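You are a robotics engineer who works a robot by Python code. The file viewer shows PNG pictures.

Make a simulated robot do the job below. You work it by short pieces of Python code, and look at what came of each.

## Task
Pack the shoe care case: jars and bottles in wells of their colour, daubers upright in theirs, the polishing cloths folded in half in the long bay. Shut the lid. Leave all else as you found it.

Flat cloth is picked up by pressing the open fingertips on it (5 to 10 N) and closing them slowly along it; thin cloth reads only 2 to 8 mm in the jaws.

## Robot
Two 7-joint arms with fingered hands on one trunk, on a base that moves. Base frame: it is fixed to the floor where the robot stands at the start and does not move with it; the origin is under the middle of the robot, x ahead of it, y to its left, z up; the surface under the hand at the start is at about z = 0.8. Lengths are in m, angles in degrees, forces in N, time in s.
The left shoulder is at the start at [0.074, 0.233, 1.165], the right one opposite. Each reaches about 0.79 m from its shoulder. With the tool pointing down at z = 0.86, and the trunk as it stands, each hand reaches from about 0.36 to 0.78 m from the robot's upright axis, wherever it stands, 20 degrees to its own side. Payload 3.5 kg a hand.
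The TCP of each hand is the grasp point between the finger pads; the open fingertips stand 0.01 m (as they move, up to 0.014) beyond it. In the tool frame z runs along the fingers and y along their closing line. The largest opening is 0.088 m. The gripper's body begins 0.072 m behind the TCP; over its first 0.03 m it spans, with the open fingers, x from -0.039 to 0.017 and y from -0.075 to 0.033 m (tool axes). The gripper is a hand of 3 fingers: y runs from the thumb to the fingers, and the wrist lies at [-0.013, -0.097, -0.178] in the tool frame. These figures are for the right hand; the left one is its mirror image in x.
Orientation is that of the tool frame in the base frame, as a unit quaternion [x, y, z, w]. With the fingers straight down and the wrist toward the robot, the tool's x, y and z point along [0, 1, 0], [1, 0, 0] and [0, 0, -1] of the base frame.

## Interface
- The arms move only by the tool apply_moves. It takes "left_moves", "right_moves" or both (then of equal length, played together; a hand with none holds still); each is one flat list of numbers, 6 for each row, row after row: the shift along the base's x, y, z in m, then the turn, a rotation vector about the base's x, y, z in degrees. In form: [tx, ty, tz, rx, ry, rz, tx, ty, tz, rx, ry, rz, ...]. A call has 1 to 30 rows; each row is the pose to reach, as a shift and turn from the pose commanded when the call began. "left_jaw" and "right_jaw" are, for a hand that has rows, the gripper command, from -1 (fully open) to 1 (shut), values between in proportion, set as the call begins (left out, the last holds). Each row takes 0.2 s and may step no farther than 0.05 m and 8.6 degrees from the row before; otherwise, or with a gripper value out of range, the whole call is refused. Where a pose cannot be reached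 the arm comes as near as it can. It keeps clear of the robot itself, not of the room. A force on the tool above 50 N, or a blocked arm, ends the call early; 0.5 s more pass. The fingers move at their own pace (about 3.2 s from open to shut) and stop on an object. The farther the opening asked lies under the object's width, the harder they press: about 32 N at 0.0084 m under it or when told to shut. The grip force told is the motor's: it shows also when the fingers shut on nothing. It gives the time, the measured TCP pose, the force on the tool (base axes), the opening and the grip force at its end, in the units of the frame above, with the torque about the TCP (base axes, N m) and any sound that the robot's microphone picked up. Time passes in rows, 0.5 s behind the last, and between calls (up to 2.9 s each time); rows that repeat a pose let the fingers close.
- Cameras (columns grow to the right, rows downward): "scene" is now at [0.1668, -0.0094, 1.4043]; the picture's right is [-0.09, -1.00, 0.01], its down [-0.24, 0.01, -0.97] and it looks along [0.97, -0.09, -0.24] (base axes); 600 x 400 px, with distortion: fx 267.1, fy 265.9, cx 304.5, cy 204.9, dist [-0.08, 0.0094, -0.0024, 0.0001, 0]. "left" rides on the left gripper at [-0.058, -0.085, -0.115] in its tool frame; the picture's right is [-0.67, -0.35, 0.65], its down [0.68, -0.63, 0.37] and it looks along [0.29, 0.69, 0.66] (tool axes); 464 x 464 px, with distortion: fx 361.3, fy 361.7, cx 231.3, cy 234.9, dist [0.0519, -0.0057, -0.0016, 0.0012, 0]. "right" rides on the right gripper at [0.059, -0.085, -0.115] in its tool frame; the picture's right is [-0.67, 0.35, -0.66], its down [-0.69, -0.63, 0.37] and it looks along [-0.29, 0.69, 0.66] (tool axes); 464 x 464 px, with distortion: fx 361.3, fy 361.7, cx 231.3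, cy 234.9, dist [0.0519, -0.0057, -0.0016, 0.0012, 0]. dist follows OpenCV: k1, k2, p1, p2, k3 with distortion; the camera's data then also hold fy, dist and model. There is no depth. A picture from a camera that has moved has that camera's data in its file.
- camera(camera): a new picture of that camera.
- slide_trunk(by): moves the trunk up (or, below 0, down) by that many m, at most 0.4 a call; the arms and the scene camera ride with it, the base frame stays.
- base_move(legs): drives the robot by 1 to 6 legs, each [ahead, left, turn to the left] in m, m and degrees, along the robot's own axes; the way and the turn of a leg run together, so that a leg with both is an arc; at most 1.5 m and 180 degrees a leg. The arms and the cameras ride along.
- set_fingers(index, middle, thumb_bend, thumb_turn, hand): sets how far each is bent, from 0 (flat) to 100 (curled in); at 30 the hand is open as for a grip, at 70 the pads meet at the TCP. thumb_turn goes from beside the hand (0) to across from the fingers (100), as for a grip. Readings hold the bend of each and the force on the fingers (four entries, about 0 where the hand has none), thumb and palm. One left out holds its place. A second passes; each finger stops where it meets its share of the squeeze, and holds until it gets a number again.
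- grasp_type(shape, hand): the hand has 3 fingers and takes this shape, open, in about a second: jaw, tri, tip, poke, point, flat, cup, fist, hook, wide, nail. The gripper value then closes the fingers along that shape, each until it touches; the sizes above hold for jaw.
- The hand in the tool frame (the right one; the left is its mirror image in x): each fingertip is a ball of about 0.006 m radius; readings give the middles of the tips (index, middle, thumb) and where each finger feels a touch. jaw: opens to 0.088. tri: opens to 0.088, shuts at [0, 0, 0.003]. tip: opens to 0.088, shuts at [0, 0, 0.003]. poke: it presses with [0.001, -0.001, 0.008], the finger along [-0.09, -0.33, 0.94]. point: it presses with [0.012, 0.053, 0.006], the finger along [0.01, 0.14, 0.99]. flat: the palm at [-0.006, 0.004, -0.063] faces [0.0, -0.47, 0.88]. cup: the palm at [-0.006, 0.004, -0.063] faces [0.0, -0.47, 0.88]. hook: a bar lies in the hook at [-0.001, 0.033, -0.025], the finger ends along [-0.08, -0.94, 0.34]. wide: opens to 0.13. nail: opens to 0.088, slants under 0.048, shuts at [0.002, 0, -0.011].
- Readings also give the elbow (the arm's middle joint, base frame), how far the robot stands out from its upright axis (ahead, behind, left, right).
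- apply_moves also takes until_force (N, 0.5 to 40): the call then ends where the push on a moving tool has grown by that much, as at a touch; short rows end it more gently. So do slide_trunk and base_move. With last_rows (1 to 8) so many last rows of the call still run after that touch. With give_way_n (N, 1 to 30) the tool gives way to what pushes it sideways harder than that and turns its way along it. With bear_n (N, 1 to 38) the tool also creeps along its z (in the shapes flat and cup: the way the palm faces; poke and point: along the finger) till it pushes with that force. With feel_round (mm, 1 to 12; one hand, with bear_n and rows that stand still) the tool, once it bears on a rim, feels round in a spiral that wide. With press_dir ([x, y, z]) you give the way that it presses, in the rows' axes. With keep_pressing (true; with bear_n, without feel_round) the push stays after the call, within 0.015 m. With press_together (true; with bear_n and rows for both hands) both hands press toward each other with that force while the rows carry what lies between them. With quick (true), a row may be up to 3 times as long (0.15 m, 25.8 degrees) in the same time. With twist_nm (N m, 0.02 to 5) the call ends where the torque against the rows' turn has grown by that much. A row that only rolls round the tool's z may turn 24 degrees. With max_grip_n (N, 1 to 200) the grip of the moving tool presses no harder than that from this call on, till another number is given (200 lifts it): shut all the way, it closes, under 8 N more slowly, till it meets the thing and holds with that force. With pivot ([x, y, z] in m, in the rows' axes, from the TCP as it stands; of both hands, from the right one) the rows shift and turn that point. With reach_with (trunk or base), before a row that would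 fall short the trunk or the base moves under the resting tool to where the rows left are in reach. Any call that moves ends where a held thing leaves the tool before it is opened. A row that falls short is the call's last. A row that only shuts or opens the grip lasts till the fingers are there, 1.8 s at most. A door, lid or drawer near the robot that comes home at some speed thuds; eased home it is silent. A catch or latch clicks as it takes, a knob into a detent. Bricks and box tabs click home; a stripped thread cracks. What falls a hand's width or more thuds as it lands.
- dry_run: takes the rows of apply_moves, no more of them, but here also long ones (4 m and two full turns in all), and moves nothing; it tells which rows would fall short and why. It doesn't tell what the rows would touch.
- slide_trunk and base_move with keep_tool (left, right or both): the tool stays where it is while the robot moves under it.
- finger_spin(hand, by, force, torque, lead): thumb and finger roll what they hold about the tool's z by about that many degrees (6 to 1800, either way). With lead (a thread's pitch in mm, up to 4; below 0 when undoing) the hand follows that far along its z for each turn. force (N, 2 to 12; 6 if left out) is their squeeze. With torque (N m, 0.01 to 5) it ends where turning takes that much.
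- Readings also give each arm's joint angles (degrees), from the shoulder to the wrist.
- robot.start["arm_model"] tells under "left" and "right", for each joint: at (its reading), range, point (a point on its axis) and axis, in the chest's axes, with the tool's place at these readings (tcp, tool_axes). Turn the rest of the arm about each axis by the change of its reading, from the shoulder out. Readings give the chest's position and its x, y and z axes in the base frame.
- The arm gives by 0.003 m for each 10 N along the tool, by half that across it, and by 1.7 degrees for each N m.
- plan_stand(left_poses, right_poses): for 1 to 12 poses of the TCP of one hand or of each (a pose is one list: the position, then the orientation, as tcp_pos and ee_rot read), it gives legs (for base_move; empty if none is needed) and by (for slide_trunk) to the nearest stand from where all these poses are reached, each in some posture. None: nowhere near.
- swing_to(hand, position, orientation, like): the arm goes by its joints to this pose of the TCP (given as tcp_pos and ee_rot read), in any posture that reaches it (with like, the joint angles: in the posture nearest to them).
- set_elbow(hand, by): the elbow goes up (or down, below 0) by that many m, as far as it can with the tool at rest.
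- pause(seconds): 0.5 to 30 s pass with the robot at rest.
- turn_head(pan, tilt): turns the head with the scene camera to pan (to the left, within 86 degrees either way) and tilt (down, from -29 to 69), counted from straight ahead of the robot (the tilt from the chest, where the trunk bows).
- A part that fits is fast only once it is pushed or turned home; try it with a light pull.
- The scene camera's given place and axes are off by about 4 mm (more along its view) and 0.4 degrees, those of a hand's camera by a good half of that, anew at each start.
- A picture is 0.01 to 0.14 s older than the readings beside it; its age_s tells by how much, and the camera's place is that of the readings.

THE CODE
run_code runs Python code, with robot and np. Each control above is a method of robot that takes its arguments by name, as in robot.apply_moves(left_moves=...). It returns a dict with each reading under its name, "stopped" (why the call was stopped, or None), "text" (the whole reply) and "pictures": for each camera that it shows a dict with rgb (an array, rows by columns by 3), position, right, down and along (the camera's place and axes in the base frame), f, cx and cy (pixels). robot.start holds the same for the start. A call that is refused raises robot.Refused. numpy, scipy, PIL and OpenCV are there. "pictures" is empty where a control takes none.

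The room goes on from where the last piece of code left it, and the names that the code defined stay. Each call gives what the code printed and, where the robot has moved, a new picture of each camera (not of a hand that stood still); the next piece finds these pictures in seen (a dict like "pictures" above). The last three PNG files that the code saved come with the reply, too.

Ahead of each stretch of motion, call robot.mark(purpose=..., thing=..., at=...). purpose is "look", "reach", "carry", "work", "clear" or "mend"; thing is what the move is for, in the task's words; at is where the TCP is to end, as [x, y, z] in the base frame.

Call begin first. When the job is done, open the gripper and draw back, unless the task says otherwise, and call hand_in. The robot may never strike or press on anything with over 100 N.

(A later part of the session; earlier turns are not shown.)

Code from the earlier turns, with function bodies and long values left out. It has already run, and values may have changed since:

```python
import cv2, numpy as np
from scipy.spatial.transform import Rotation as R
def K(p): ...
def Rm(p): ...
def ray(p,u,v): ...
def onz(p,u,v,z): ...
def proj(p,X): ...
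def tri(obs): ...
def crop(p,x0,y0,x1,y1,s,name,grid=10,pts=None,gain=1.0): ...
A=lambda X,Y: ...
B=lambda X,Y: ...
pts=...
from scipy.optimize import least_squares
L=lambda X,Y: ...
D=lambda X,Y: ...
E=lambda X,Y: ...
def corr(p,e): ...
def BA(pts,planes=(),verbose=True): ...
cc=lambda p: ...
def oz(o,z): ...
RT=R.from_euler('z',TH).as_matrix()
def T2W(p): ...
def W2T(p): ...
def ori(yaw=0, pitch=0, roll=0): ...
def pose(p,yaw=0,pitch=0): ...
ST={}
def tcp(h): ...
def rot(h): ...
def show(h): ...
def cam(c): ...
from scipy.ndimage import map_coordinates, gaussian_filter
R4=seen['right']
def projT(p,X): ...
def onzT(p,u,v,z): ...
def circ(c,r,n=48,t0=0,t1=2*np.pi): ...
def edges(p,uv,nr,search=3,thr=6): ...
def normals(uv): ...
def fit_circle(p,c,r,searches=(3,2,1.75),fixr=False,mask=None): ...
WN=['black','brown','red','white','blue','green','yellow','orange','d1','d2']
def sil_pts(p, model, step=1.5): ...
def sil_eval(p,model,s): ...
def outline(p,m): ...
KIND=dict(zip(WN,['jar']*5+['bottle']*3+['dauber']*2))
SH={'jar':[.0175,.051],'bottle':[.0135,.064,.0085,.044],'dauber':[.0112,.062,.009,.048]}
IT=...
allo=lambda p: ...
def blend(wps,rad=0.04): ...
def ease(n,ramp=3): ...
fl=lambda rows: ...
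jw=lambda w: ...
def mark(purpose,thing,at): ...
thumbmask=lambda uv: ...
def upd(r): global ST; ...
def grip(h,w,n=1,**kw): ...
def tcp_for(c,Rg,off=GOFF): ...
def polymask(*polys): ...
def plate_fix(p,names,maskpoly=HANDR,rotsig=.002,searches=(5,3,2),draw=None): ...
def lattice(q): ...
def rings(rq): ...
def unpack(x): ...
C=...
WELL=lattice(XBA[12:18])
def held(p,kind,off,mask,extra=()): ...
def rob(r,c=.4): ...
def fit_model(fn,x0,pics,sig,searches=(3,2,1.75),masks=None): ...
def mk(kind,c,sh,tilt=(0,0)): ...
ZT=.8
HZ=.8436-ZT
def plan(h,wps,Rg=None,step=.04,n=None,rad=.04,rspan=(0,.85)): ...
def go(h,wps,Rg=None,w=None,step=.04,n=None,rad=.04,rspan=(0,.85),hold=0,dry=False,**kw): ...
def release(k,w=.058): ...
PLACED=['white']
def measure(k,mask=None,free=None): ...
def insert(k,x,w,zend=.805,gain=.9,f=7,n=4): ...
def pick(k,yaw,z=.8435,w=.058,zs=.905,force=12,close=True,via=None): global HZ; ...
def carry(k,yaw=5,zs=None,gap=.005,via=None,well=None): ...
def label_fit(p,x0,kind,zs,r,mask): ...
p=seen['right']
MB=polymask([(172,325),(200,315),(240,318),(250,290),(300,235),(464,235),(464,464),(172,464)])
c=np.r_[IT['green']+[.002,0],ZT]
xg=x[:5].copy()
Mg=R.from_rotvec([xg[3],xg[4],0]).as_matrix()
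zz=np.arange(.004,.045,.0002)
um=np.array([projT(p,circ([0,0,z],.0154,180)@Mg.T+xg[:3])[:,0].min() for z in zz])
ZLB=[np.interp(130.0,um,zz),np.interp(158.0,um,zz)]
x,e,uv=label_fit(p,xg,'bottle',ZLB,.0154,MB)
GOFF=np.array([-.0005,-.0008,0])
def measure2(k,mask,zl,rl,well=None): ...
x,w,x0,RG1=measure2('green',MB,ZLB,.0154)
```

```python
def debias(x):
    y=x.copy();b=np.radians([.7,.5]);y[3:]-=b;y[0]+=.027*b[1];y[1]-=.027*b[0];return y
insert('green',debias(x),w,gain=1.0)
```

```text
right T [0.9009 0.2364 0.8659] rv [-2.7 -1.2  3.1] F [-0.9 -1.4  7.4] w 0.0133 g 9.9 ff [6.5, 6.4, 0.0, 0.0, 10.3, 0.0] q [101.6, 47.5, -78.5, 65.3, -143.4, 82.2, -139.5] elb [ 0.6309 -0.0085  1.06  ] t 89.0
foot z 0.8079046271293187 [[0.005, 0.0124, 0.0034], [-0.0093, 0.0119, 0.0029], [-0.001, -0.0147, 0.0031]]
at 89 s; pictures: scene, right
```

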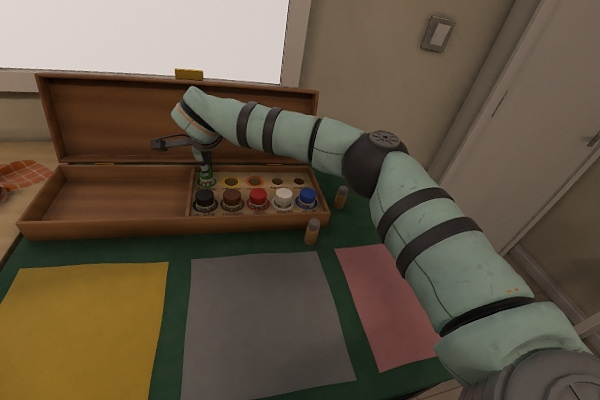

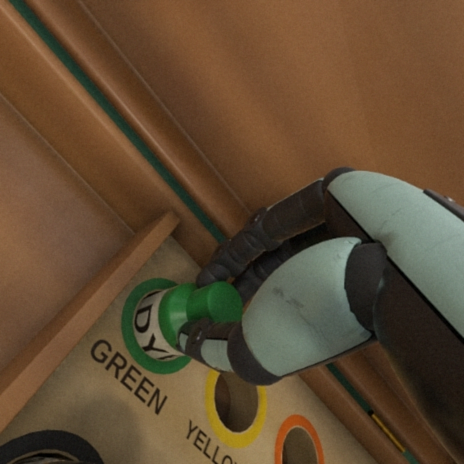

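```python
release('green',.036)
GOFF=np.array([-.001,-.0008,0])
pick('yellow',-20,z=.8585,w=.042,zs=.915,force=10,via=[.87,-.02])
RY0=cam('right')
carry('yellow',yaw=3,via=[[.875,-.05]])
x,w,x0,RY1=measure2('yellow',MB,ZLB,.0154)
```

```text
right T [0.9013 0.2362 0.8663] rv [-2.6 -1.   2.9] F [-0.3 -1.3  2. ] w 0.0335 g 0.1 ff [0.0, 0.0, 0.1, 0.0, 0.0, 0.1] q [101.8, 47.6, -78.5, 65.3, -143.1, 82.5, -139.7] elb [ 0.6313 -0.0094  1.061 ] t 91.2
[[0.0048, 0.0244, 0.0041], [-0.0104, 0.0239, 0.0026], [0.0007, -0.0249, 0.0033]]
right T [ 0.901  -0.2406  0.8579] rv [  0.    0.  -19.9] F [0. 0. 1.] w 0.0402 g 0.2 ff [0.0, 0.0, 0.0, 0.0, 0.0, 0.1] q [79.0, 97.5, -77.1, 69.5, -111.8, 55.7, -152.6] elb [ 0.519  -0.2442  1.089 ] t 96.6
reach err [ 0.     -0.0008 -0.0006]
right T [ 0.9009 -0.2403  0.858 ] rv [ -0.1  -0.1 -19.9] F [-0.1 -1.7  0.6] w 0.0144 g 9.6 ff [5.8, 4.7, 0.0, 0.0, 9.0, 0.0] q [79.0, 97.5, -77.1, 69.7, -112.0, 55.7, -152.4] elb [ 0.519  -0.2442  1.089 ] t 98.4
[[0.0044, 0.0128, 0.0039], [-0.0102, 0.0131, 0.0029], [-0.0004, -0.013, 0.0013]]
right T [0.9008 0.179  0.8925] rv [0.1 0.1 2.6] F [-0.1 -0.6  2.3] w 0.014 g 10.1 ff [5.7, 3.2, 0.0, 0.0, 8.5, 0.1] q [101.1, 59.0, -76.7, 74.2, -138.4, 81.7, -141.4] elb [ 0.6247 -0.0676  1.076 ] t 103.1
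[[0.0055, 0.0131, 0.0025], [-0.0085, 0.012, 0.0028], [0.0011, -0.0129, 0.0026]]
outline [0.8972 0.1828 0.8345] [4.2806 3.4764] 0.14
label [0.8975 0.1827 0.8345] [3.8915 2.8077] 0.17 plate [0.0004 0.0008 0.0003] 0.16 147 err [ 0.0023 -0.0037 -0.0044]
at 103 s; pictures: scene, right, a.png
```

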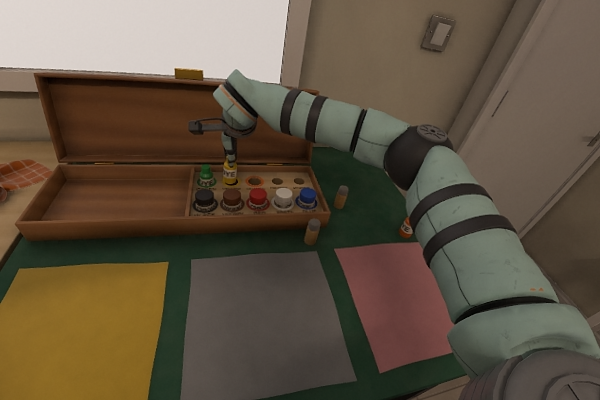

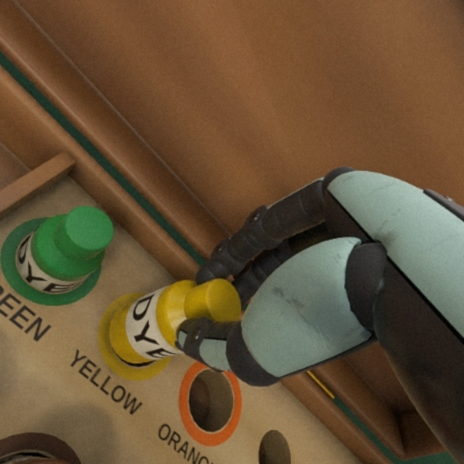

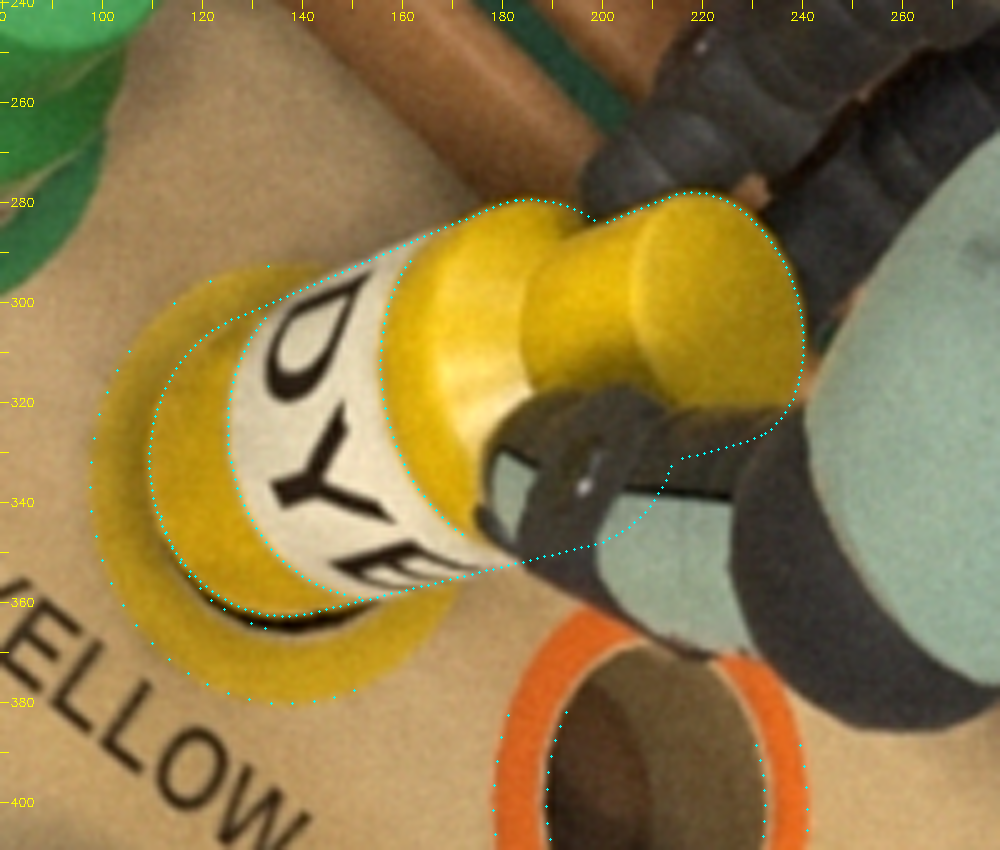

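```python
insert('yellow',debias(x),w,gain=1.0)
release('yellow',.036)
pick('orange',-14,z=.8585,w=.042,zs=.915,force=10)
carry('orange',yaw=3)
x,w,x0,RO1=measure2('orange',MB,ZLB,.0154)
```

```text
right T [0.9005 0.179  0.8659] rv [-2.9 -2.4  2.7] F [-2.5  1.5  4.9] w 0.014 g 9.5 ff [5.8, 5.4, 0.0, 0.0, 9.4, 0.0] q [99.4, 57.8, -79.2, 75.9, -143.6, 80.3, -137.0] elb [ 0.6264 -0.0637  1.066 ] t 105.0
foot z 0.8079194388270389 [[0.0055, 0.0131, 0.0025], [-0.0093, 0.0108, 0.0025], [0.0011, -0.0129, 0.0026]]
right T [0.9014 0.1788 0.8655] rv [-3.  -2.3  2.7] F [-1.3  1.2  1.3] w 0.0347 g 0.0 ff [0.0, 0.1, 0.1, 0.0, 0.0, 0.1] q [99.6, 57.8, -79.3, 75.7, -143.4, 80.4, -137.3] elb [ 0.6264 -0.0637  1.066 ] t 107.3
[[0.0044, 0.0235, 0.0028], [-0.0094, 0.0242, 0.0032], [0.0005, -0.0244, 0.0035]]
right T [ 0.724  -0.2278  0.8587] rv [ -0.2  -0.1 -13.8] F [ 0.3 -1.4  2.2] w 0.0402 g 0.0 ff [0.0, 0.1, 0.0, 0.0, 0.1, 0.0] q [90.7, 130.0, -97.0, 116.8, -123.1, 47.9, -134.6] elb [ 0.3678 -0.2969  1.144 ] t 111.6
reach err [-0.0011 -0.0001  0.0002]
right T [ 0.7244 -0.2276  0.8592] rv [ -0.2  -0.1 -13.8] F [-0.4 -2.1  3.9] w 0.0094 g 8.4 ff [6.2, 3.7, 0.1, 0.0, 8.4, 0.1] q [90.7, 129.9, -96.9, 116.7, -123.1, 48.0, -134.5] elb [ 0.3688 -0.2965  1.144 ] t 114.1
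[[0.0043, 0.011, 0.0037], [-0.0085, 0.0097, 0.0031], [-0.0001, -0.0159, 0.0027]]
right T [0.9004 0.1223 0.894 ] rv [-0.1  0.3  3. ] F [-1.6 -0.5  1.1] w 0.009 g 7.0 ff [7.0, 2.0, 0.0, 0.0, 7.9, 0.0] q [98.1, 67.8, -75.3, 79.9, -135.9, 79.2, -143.9] elb [ 0.6122 -0.1131  1.079 ] t 118.7
[[0.0044, 0.0121, 0.0036], [-0.0086, 0.0103, 0.0041], [-0.0001, -0.0152, 0.003]]
outline [0.896  0.1229 0.8348] [0.4183 2.3358] 0.2
label [0.8961 0.123  0.8348] [0.3375 2.0262] 0.14 plate [0.0005 0.0008 0.0002] 0.14 113 err [ 0.0039 -0.0009 -0.0048]
at 119 s; pictures: scene, right, a.png
```

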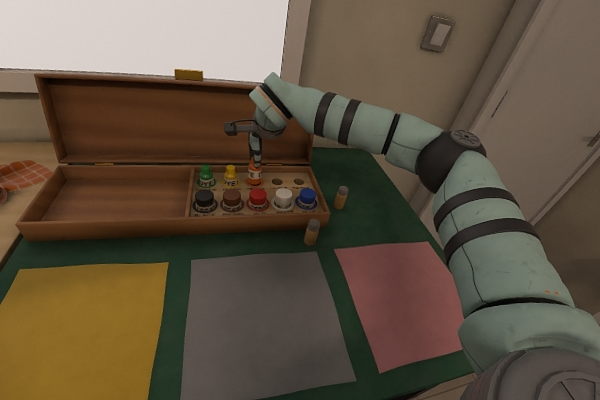

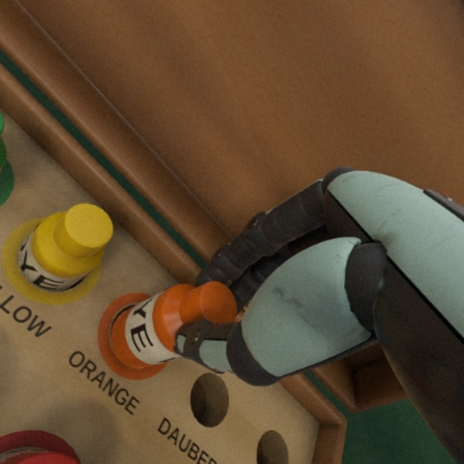

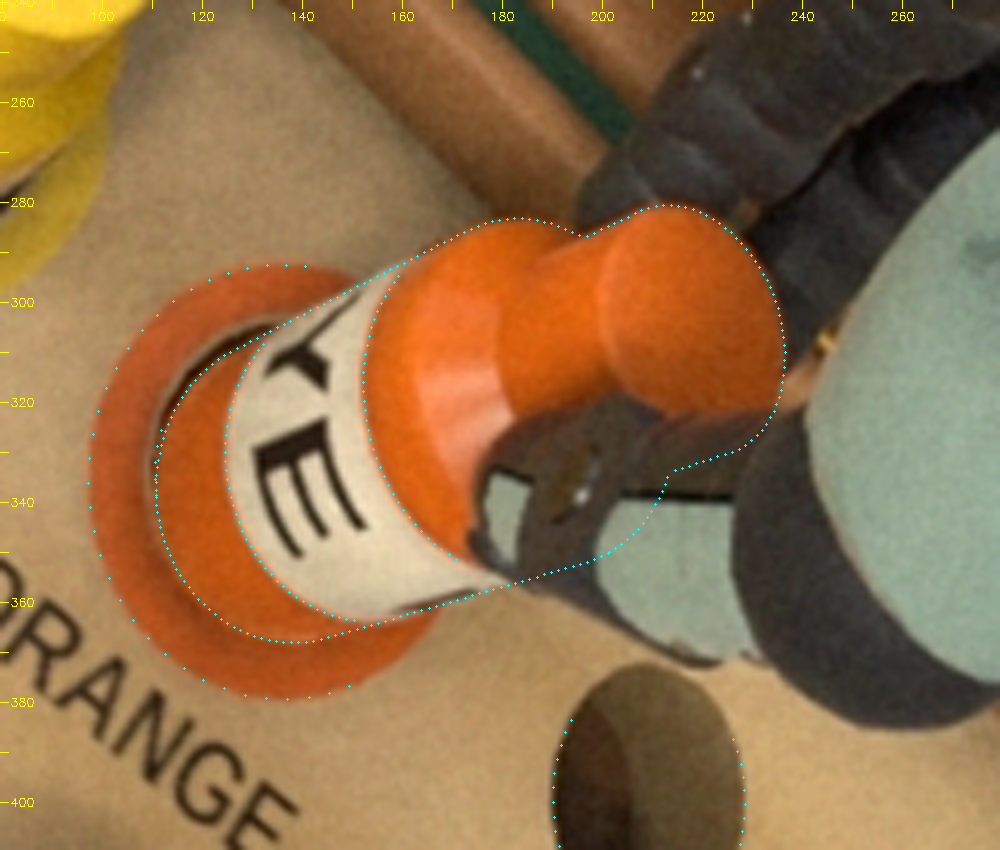

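```python
insert('orange',debias(x),w,gain=1.0)
release('orange',.036)
GOFF=np.array([-.001,-.0005,0])
pick('d1',0,z=.8455,w=.038,zs=.91,force=9)
RD0=cam('right')
MD=polymask([(168,330),(200,318),(240,320),(250,290),(300,235),(464,235),(464,464),(168,464)])
x,e=fit_model(lambda y:mk('dauber',y[:3],y[5:],y[3:5]),[*IT['d1'],ZT,0,0,.013,.060,.011,.048,.001],[RD0],[.01,.01,.00005,.01,.01,.0005,.001,.001,.002,.0005],searches=(6,4,3,2),masks=[MD]);print(x,np.degrees(x[3:5]),e)
print('in tool',rot('right').T@RT@(x[:3]-tcp('right')),ST.get('right_touch'))
crop(RD0,100,240,280,390,6,'a.png',gain=1.6,pts=outline(RD0,mk('dauber',x[:3],x[5:],x[3:5])))
```

```text
right T [0.9029 0.1216 0.8671] rv [ 0.4 -1.2  3. ] F [-0.9 -1.   6.2] w 0.009 g 9.6 ff [8.3, 5.3, 0.0, 0.1, 10.4, 0.1] q [94.5, 67.3, -75.2, 80.7, -138.3, 74.8, -139.5] elb [ 0.6123 -0.1163  1.065 ] t 120.7
foot z 0.8079206410087598 [[0.0049, 0.0113, 0.0043], [-0.0099, 0.0099, 0.0026], [-0.0001, -0.0152, 0.003]]
right T [0.9036 0.1223 0.8674] rv [ 0.4 -1.1  3. ] F [-0.1 -1.7  0.5] w 0.0351 g 0.1 ff [0.0, 0.1, 0.0, 0.0, 0.1, 0.1] q [94.7, 67.3, -75.2, 80.6, -138.2, 75.1, -139.7] elb [ 0.6133 -0.1159  1.066 ] t 123.2
[[0.0052, 0.0242, 0.0024], [-0.0094, 0.0236, 0.0039], [-0.0004, -0.0253, 0.0027]]
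right T [0.7212 0.0172 0.8459] rv [-0.  -0.4 -0.3] F [-1.8  0.8  1.9] w 0.0359 g 0.0 ff [0.0, 1.5, 0.1, 0.1, 0.0, 0.0] q [85.1, 100.5, -76.7, 131.8, -147.8, 78.1, -115.2] elb [ 0.5087 -0.2482  1.107 ] t 126.2
reach err [-0.0008 -0.0011  0.0004]
Traceback (most recent call last):
  File "code36", line 5, in <module>
    pick('d1',0,z=.8455,w=.038,zs=.91,force=9)
    ~~~~^^^^^^^^^^^^^^^^^^^^^^^^^^^^^^^^^^^^^^
  File "code27", line 11, in pick
    if r['stopped'] or np.abs(err).max()>.004 or max(r['right_finger forces'])>1: raise RuntimeError('check before closing')
                                                                                  ^^^^^^^^^^^^^^^^^^^^^^^^^^^^^^^^^^^^^^^^^^
RuntimeError: check before closing
at 127 s; pictures: scene, right
```

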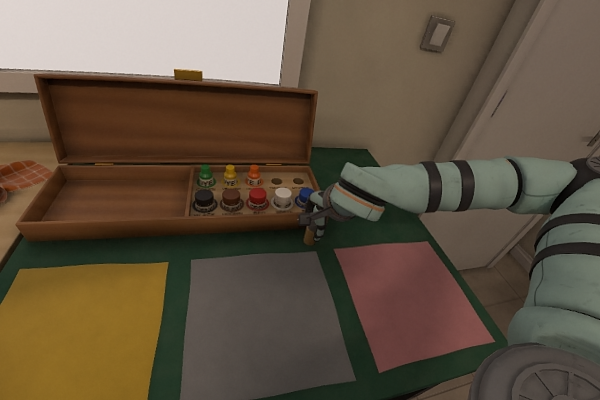

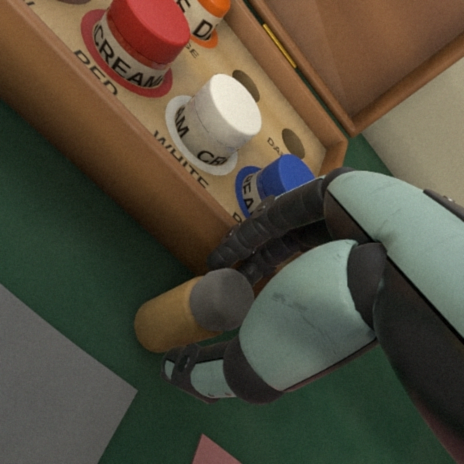

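```python
print(ST.get('right_touch'),ST['right_fingertips'])
r=grip('right',0,max_grip_n=9);HZ=tcp('right')[2]-ZT
RD0=cam('right')
MD=polymask([(168,335),(200,325),(240,325),(250,290),(300,235),(464,235),(464,464),(168,464)])
x,e=fit_model(lambda y:mk('dauber',y[:3],y[5:],y[3:5]),[*IT['d1'],ZT,0,0,.013,.060,.011,.048,.001],[RD0],[.01,.01,.00005,.01,.01,.0005,.001,.001,.002,.0005],searches=(6,4,3,2),masks=[MD]);print(x,np.degrees(x[3:5]),e)
print('in tool',rot('right').T@RT@(x[:3]-tcp('right')),ST.get('right_touch'))
crop(RD0,100,240,280,390,6,'a.png',gain=1.6,pts=outline(RD0,mk('dauber',x[:3],x[5:],x[3:5])))
y,tf,e2,n,uv=plate_fix(RD0,['d2','d1'],maskpoly=None,rotsig=.001,searches=(4,3,2));print(y,e2,n)
```

```text
[None, [-0.0108, 0.041, -0.0027], None] [[0.0052, 0.0242, 0.0024], [-0.0093, 0.0236, 0.0026], [-0.0009, -0.0262, 0.0032]]
right T [0.7219 0.0171 0.845 ] rv [ 0.1 -0.2 -0.2] F [-1.6  0.6  0.3] w 0.0183 g 7.3 ff [4.7, 1.8, 0.0, 0.0, 6.6, 0.0] q [85.1, 100.5, -76.7, 131.7, -147.7, 78.0, -115.3] elb [ 0.5097 -0.2478  1.106 ] t 128.4
[[0.0058, 0.0163, 0.0037], [-0.0091, 0.0155, 0.0029], [-0.0002, -0.0164, 0.0034]]
[ 0.7215  0.0157  0.8    -0.0141  0.0067  0.0133  0.0601  0.011   0.0485
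  0.001 ] [-0.8095  0.3856] 0.16182225908538314
in tool [-0.0015 -0.0006  0.045 ] [[0.0044, 0.0119, 0.0029], [-0.0075, 0.011, 0.0031], [-0.0003, -0.0115, 0.0042]]
[ 0.0034  0.0015 -0.0001 -0.      0.      0.    ] 0.12308352260956934 95
at 128 s; pictures: scene, right, a.png
```

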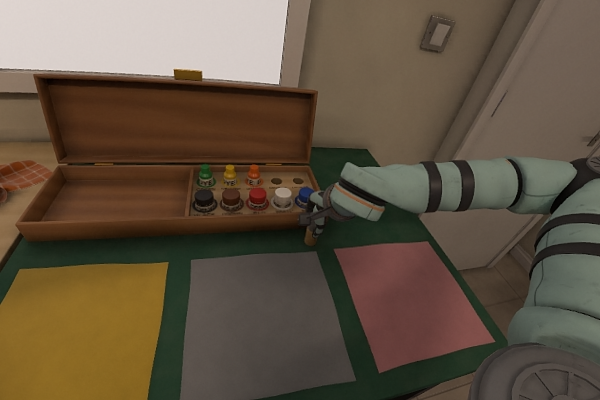

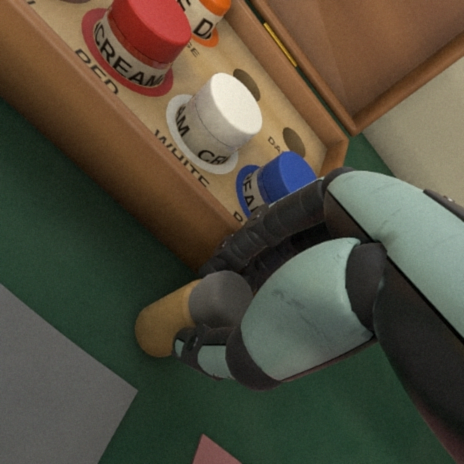

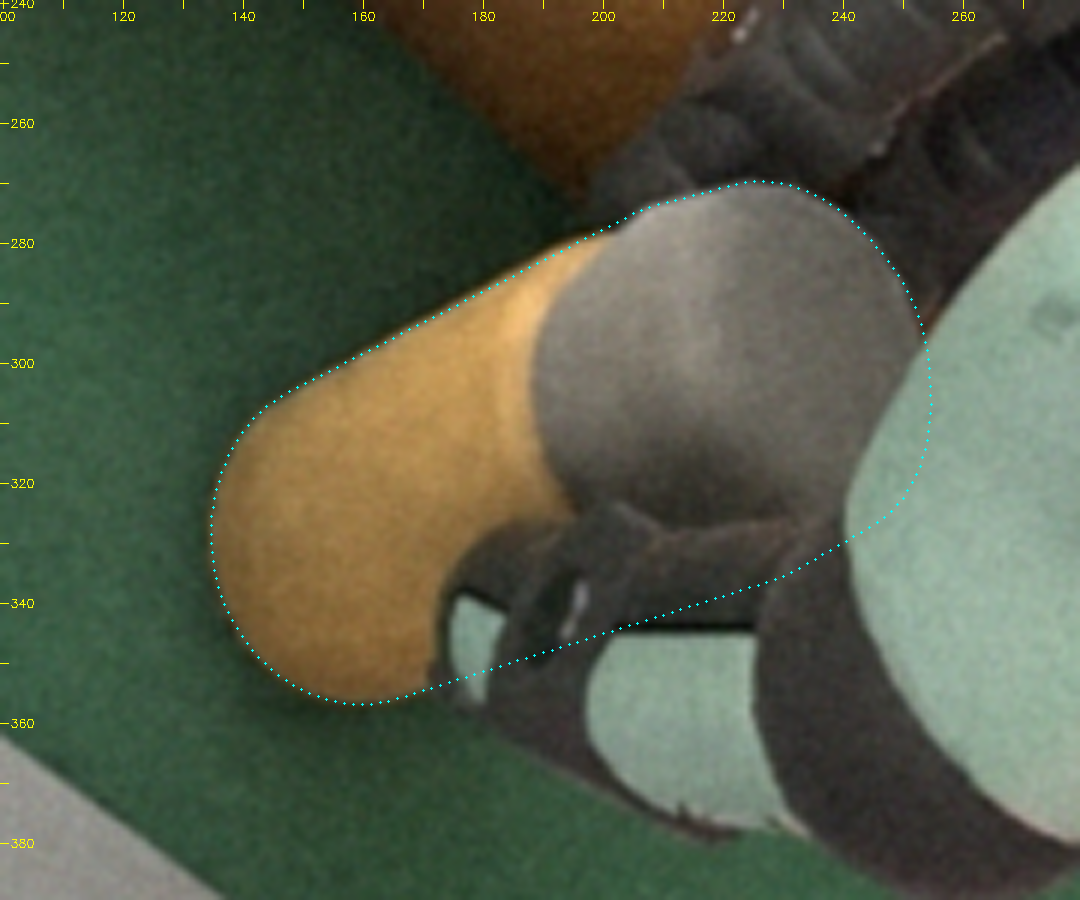

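```python
SH['dauber']=list(x[5:]);BIASD=x[3:5].copy()
carry('d1',yaw=3)
def measure3(k):
    p=cam('right');off=np.array([-.0015,-.0006,HZ])
    x,e=held(p,'dauber',off,MD)
    names=[n for n in WN if n not in PLACED]
    y,tf,e2,n,uv=plate_fix(p,names,maskpoly=[(132,318),(145,300),(195,272),(215,248),(262,200),(330,165),(464,190),(464,464),(380,350),(280,395),(215,385),(150,362),(133,345)],rotsig=.001,searches=(7,4,3,2))
    w=tf(WELL[k]);print('outline',x[:3],np.degrees(x[3:]),round(e,2),'plate',y[:3],round(e2,2),n,'err',w-x[:3])
    crop(p,80,240,290,440,5,'a.png',gain=1.4,pts=np.vstack([uv,outline(p,mk('dauber',x[:3],SH['dauber'],x[3:]))]))
    return x,w,p
x,w,RD1=measure3('d1')
```

```text
right T [0.9007 0.0659 0.8792] rv [-0.1  0.1  3. ] F [-0.9 -0.2  1.9] w 0.0175 g 9.4 ff [6.5, 2.7, 0.0, 0.0, 8.8, 0.0] q [93.2, 75.3, -74.2, 83.6, -133.1, 73.7, -145.1] elb [ 0.5953 -0.1528  1.076 ] t 131.3
[[0.0053, 0.0159, 0.0037], [-0.0098, 0.0152, 0.0032], [-0.0002, -0.0164, 0.0034]]
outline [0.8996 0.0646 0.8342] [-0.4024  0.6933] 0.18 plate [0.0026 0.0015 0.0006] 0.12 52 err [ 0.0027  0.0011 -0.0038]
at 131 s; pictures: scene, right, a.png
```

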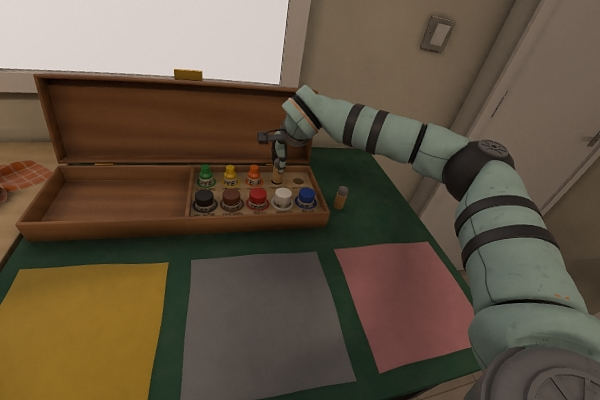

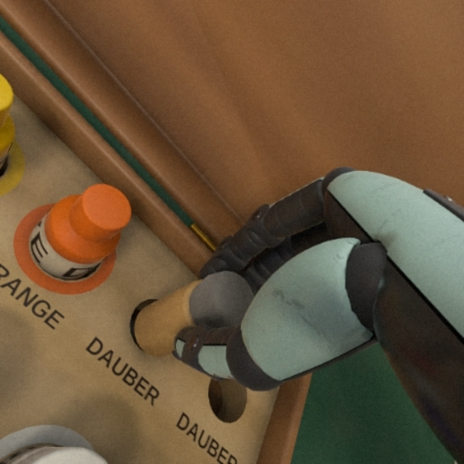

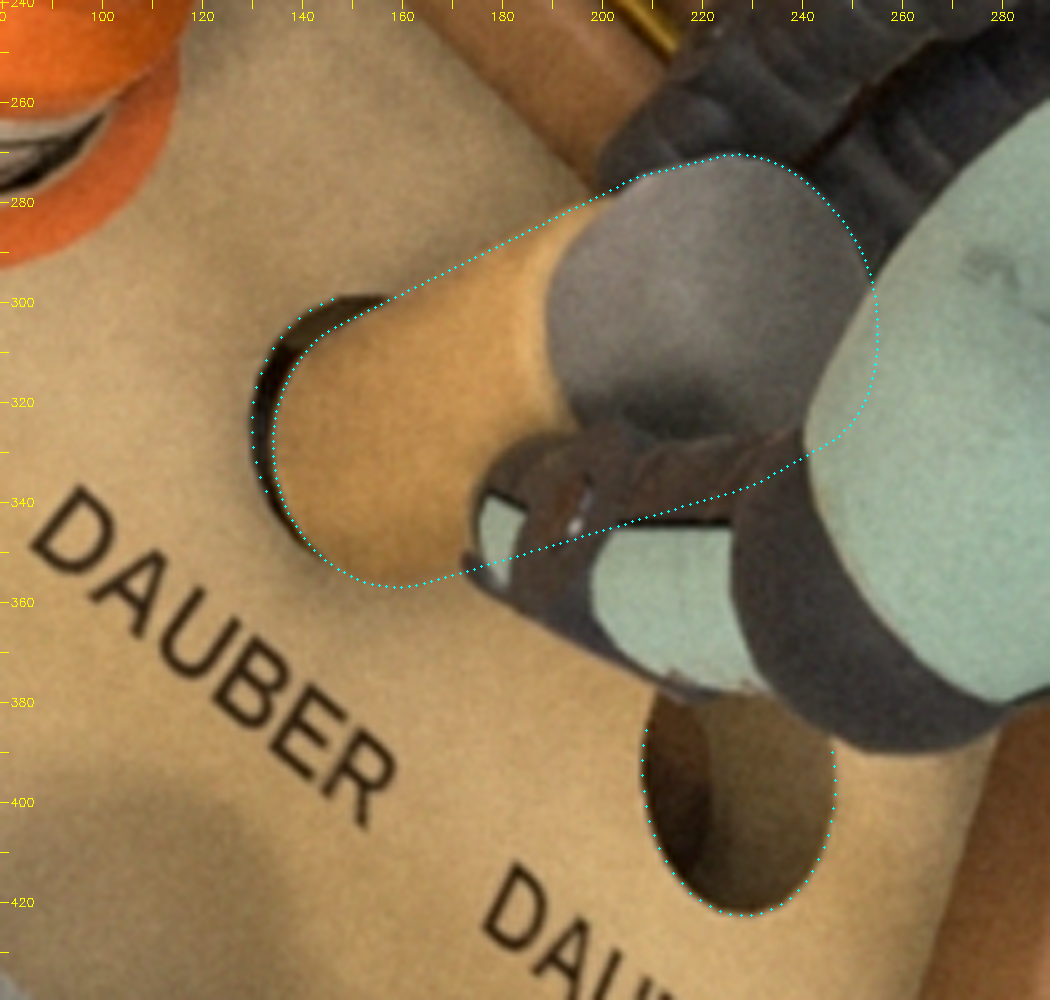

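```python
def debd(x):
    y=x.copy();y[3:]-=BIASD*.7;return y
insert('d1',debd(x),w,gain=1.0)
print(ST.get('right_touch'))
for k in WN: WELL[k]=WELL[k]+np.array([.0022,.0008,0])
release('d1',.031)
pick('d2',-5,z=.8465,w=.040,zs=.915,force=9)
carry('d2',yaw=3)
x,w,RD2=measure3('d2')
```

```text
right T [0.9035 0.067  0.8525] rv [-0.2 -0.4  3. ] F [-0.7  0.3  3.9] w 0.0179 g 9.0 ff [6.6, 3.1, 0.0, 0.0, 9.1, 0.1] q [90.3, 73.9, -74.5, 82.9, -134.9, 70.3, -142.0] elb [ 0.5977 -0.1508  1.063 ] t 133.2
foot z 0.8075022908442988 [[0.0054, 0.0153, 0.0031], [-0.0098, 0.0152, 0.0032], [-0.0016, -0.0165, 0.0017]]
[[0.0044, 0.0123, 0.0029], [-0.0073, 0.011, 0.0027], [-0.0017, -0.0113, 0.003]]
right T [0.9034 0.0672 0.8509] rv [-0.2 -0.3  3. ] F [-0.5  0.4  1.8] w 0.03 g 0.0 ff [0.1, 0.0, 0.0, 0.1, 0.0, 0.1] q [90.2, 73.8, -74.5, 83.0, -134.9, 70.3, -141.9] elb [ 0.5977 -0.1508  1.063 ] t 134.3
[[0.0049, 0.0217, 0.0029], [-0.0099, 0.0226, 0.003], [0.0007, -0.0218, 0.0033]]
right T [ 0.8347 -0.0874  0.8488] rv [-0.  -0.4 -4.6] F [ 0.6 -0.6  3.4] w 0.0374 g 0.0 ff [0.0, 0.0, 0.0, 0.0, 0.1, 0.0] q [80.4, 101.2, -75.6, 102.8, -129.4, 59.7, -133.8] elb [ 0.5051 -0.2528  1.103 ] t 137.3
reach err [ 0.0001 -0.0009  0.0023]
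right T [ 0.8345 -0.0871  0.8496] rv [-0.1 -0.5 -4.6] F [ 0.5 -0.1  4.8] w 0.0148 g 5.8 ff [5.2, 2.8, 0.0, 0.1, 6.7, 0.0] q [80.5, 101.2, -75.5, 102.8, -129.4, 59.8, -133.8] elb [ 0.5051 -0.2528  1.103 ] t 139.0
[[0.0044, 0.016, 0.0039], [-0.0086, 0.0144, 0.004], [0.0003, -0.0165, 0.0032]]
right T [0.9039 0.0095 0.8831] rv [-0.1  0.5  2.7] F [-0.6 -1.3  0.2] w 0.0148 g 8.8 ff [6.6, 3.4, 0.1, 0.1, 9.4, 0.0] q [90.8, 81.9, -73.5, 83.4, -127.4, 69.7, -150.4] elb [ 0.5767 -0.1825  1.082 ] t 141.6
[[0.0053, 0.0134, 0.0045], [-0.0089, 0.0137, 0.0033], [0.0008, -0.0147, 0.0031]]
outline [0.9    0.0105 0.8335] [2.2958 3.9163] 0.25 plate [-0.0002  0.0012  0.0026] 0.09 26 err [ 0.0017 -0.0013 -0.0011]
at 142 s; pictures: scene, right, a.png
```

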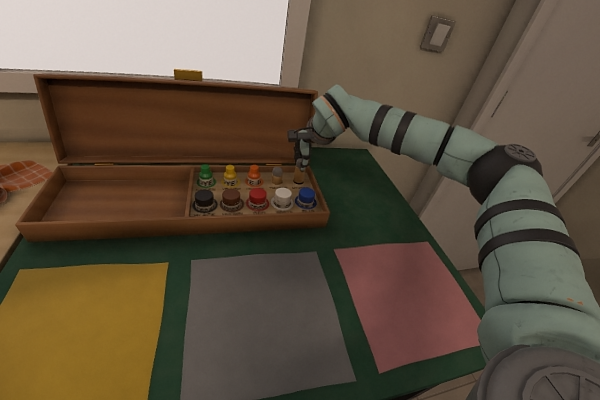

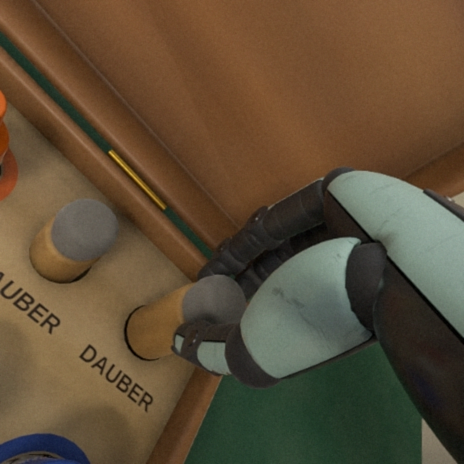

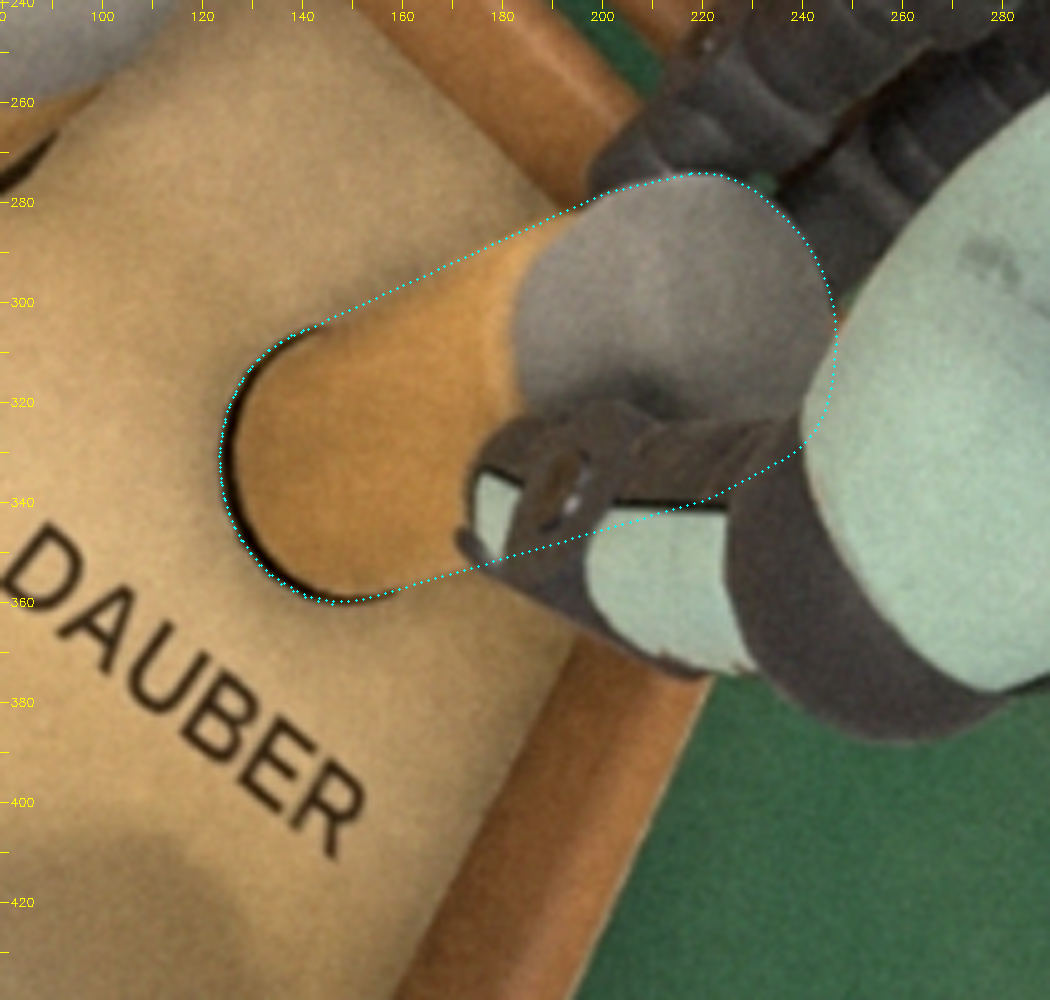

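```python
p=RD2
def edges_pol(p,uv,nr,search,pol,thr=8):
    im=gaussian_filter(p['rgb'].astype(float).mean(2),.5);s=np.arange(-search,search+.01,.25);out=[];ok=[]
    for q,n in zip(uv,nr):
        xy=q+s[:,None]*n;v=map_coordinates(im,[xy[:,1],xy[:,0]],order=1);g=pol*(v[4:]-v[:-4]);i=np.argmax(g)
        out.append(q+s[2:-2][i]*n);ok.append(g[i]>thr and 0<i<len(g)-1)
    return np.array(out),np.array(ok)
x=np.array([.9015,.0095,.8335,0,0])
for s in (6,4,3):
    m=mk('dauber',x[:3],SH['dauber'],x[3:]);sp=sil_pts(p,m);uv=sil_eval(p,m,sp);e,ok=edges_pol(p,uv,sp[:,4:6],s,-1);ok&=MD(uv)&((uv[:,0]<150)|(uv[:,0]>195))
    so=least_squares(lambda y:np.r_[rob(((sil_eval(p,mk('dauber',y[:3],SH['dauber'],y[3:]),sp)-e)*sp[:,4:6]).sum(1)[ok],.7),(y-[.9015,.0095,.8335,0,0])/[.01,.01,.00005,.05,.05]],x,x_scale=.001);x=so.x
print(x,np.degrees(x[3:]))
w=WELL['d2'].copy();w[2]=.8302
for s in (6,3):
    uv=projT(p,circ(w,.0138,90));nr=normals(uv);nr*=np.sign(((uv-uv.mean(0))*nr).sum(1))[:,None]
    e,ok=edges_pol(p,uv,nr,s,1,thr=20);ok&=uv[:,0]<146
    so=least_squares(lambda y:rob(((projT(p,circ([y[0],y[1],w[2]],.0138,90))-e)*nr).sum(1)[ok]),w[:2],x_scale=.001);w[:2]=so.x
print(w,WELL['d2'],w-x[:3])
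crop(p,100,260,260,380,7,'a.png',gain=1.4,pts=np.vstack([projT(p,circ(w,.0138,60)),outline(p,mk('dauber',x[:3],SH['dauber'],x[3:]))]))
```

```text
[0.9013 0.0091 0.8335 0.0109 0.0407] [0.6219 2.3322]
[0.9027 0.0087 0.8302] [0.9019 0.008  0.8298] [ 0.0013 -0.0005 -0.0033]
at 142 s; pictures: a.png
```

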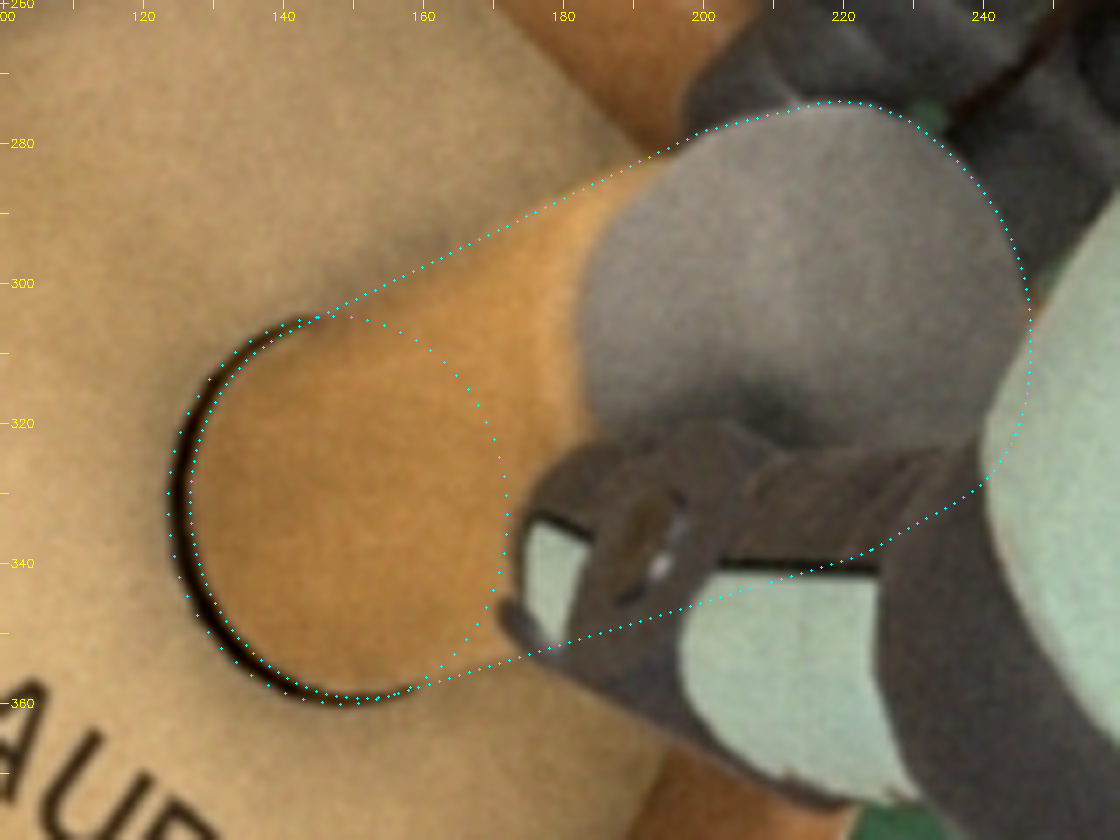

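```python
insert('d2',debd(x),w,gain=.9)
release('d2',.031)
S8=cam('scene');L8=cam('left')
crop(S8,0,50,340,260,4,'a.png',gain=1.7)
```

```text
right T [0.9029 0.0094 0.8573] rv [-1.  -1.5  2.6] F [ 1.5 -0.6  5.1] w 0.0152 g 8.7 ff [7.5, 4.8, 0.1, 0.1, 10.2, 0.1] q [87.6, 81.5, -74.0, 85.6, -131.8, 65.9, -144.5] elb [ 0.5765 -0.1847  1.072 ] t 143.5
foot z 0.8076997788413937 [[0.0053, 0.0134, 0.0045], [-0.01, 0.0137, 0.0028], [0.0008, -0.0147, 0.0031]]
right T [0.9035 0.0092 0.8568] rv [-1.1 -1.4  2.7] F [-0.6 -1.   1.1] w 0.0289 g 0.1 ff [0.1, 0.0, 0.0, 0.0, 0.0, 0.0] q [87.6, 81.5, -74.1, 85.5, -131.7, 66.0, -144.7] elb [ 0.5765 -0.1847  1.072 ] t 145.3
[[0.0048, 0.0224, 0.0029], [-0.0104, 0.0223, 0.0043], [-0.0008, -0.0225, 0.0034]]
at 145 s; pictures: scene, right, a.png
```

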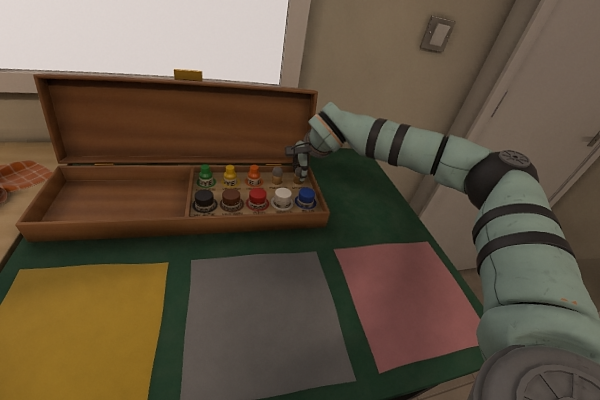

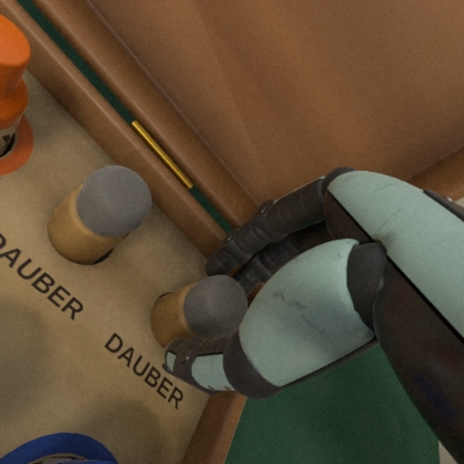

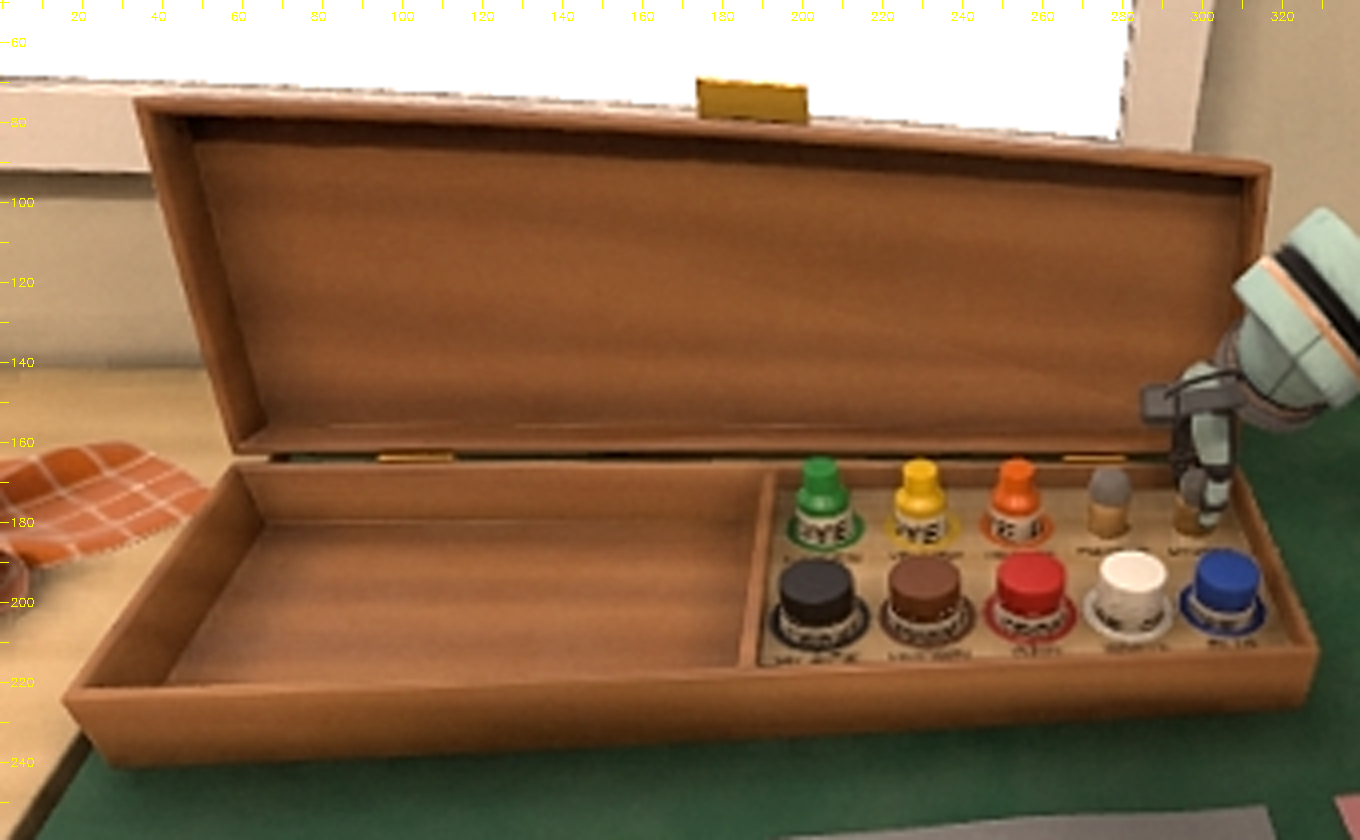

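```python
F=lambda X,Y:(S8,X/4-.5,50+Y/4-.5)
def triT(obs):
    X,e=tri([(cc(p),u,v) for p,u,v in obs]);return W2T(X),e
for k,o in {'NL out top':F(63,702),'NL in top':F(85,688),'FL in top':F(243,469),'FL out top':F(229,463),'NR out top':F(1318,652)}.items(): print(k,onzT(*o,.849))
for k,o in {'div near L':F(739,668),'div far L':F(763,474),'div far R':F(776,474)}.items(): print(k,onzT(*o,.845))
print('FL floor',onzT(*F(264,522),.808),'NL bot',onzT(*F(108,769),.8),'NR bot',onzT(*F(1303,706),.8))
for k in ['lid_TL','lid_TR','box_fl_top','div_far','box_nr_top','box_fr_top']: print(k,triT(pts[k]))
print('tab L',triT([F(696,78),C(738,63),E(488,81)]),'tab R',triT([F(808,85),C(808,67),E(553,85)]))
print('tab L plane',[onzT(*F(696,78),z) for z in (1.04,1.05,1.06)])
crop(L8,100,0,464,260,3,'a.png',gain=1.6)
crop(R4,240,0,400,60,8,'b.png',gain=1.6)
crop(S8,0,230,520,400,2,'c.png',gain=1.6,grid=20)
```

```text
NL out top [0.7526 0.56   0.849 ]
NL in top [0.7611 0.5549 0.849 ]
FL in top [0.9344 0.5554 0.849 ]
FL out top [0.9404 0.5651 0.849 ]
NR out top [ 0.7591 -0.029   0.849 ]
div near L [0.7664 0.2719 0.845 ]
div far L [0.9353 0.2741 0.845 ]
div far R [0.9353 0.2666 0.845 ]
FL floor [0.9398 0.5614 0.808 ] NL bot [0.7562 0.5659 0.8   ] NR bot [ 0.7641 -0.0329  0.8   ]
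lid_TL (array([0.9884, 0.5584, 1.0332]), [array([0.2, 0.2]), array([-0.2, -0.2]), array([-0.2, -0.1])])
lid_TR (array([ 0.992 , -0.0327,  1.0385]), [array([ 0.5, -0.2]), array([-0.4, -0.2]), array([-0.8,  0.5])])
box_fl_top (array([0.893 , 0.5292, 0.8805]), [array([ 0.8, -0.6]), array([-0.5,  0.9]), array([-0.2,  0.3])])
div_far (array([0.936 , 0.2669, 0.8446]), [array([0.2, 0.3]), array([-0.3, -0.2]), array([-0.1, -0.4]), array([-0.5,  0.4])])
box_nr_top (array([ 0.7562, -0.0335,  0.8509]), [array([0.1, 0.1]), array([ 0.1, -0.4])])
box_fr_top (array([ 0.9399, -0.0328,  0.8523]), [array([0.1, 0.2]), array([ 0.1, -0.3])])
Traceback (most recent call last):
  File "code42", line 9, in <module>
    print('tab L',triT([F(696,78),C(738,63),E(488,81)]),'tab R',triT([F(808,85),C(808,67),E(553,85)]))
                                  ~^^^^^^^^
TypeError: 'list' object is not callable
at 145 s; pictures: none, as the robot has not moved
```

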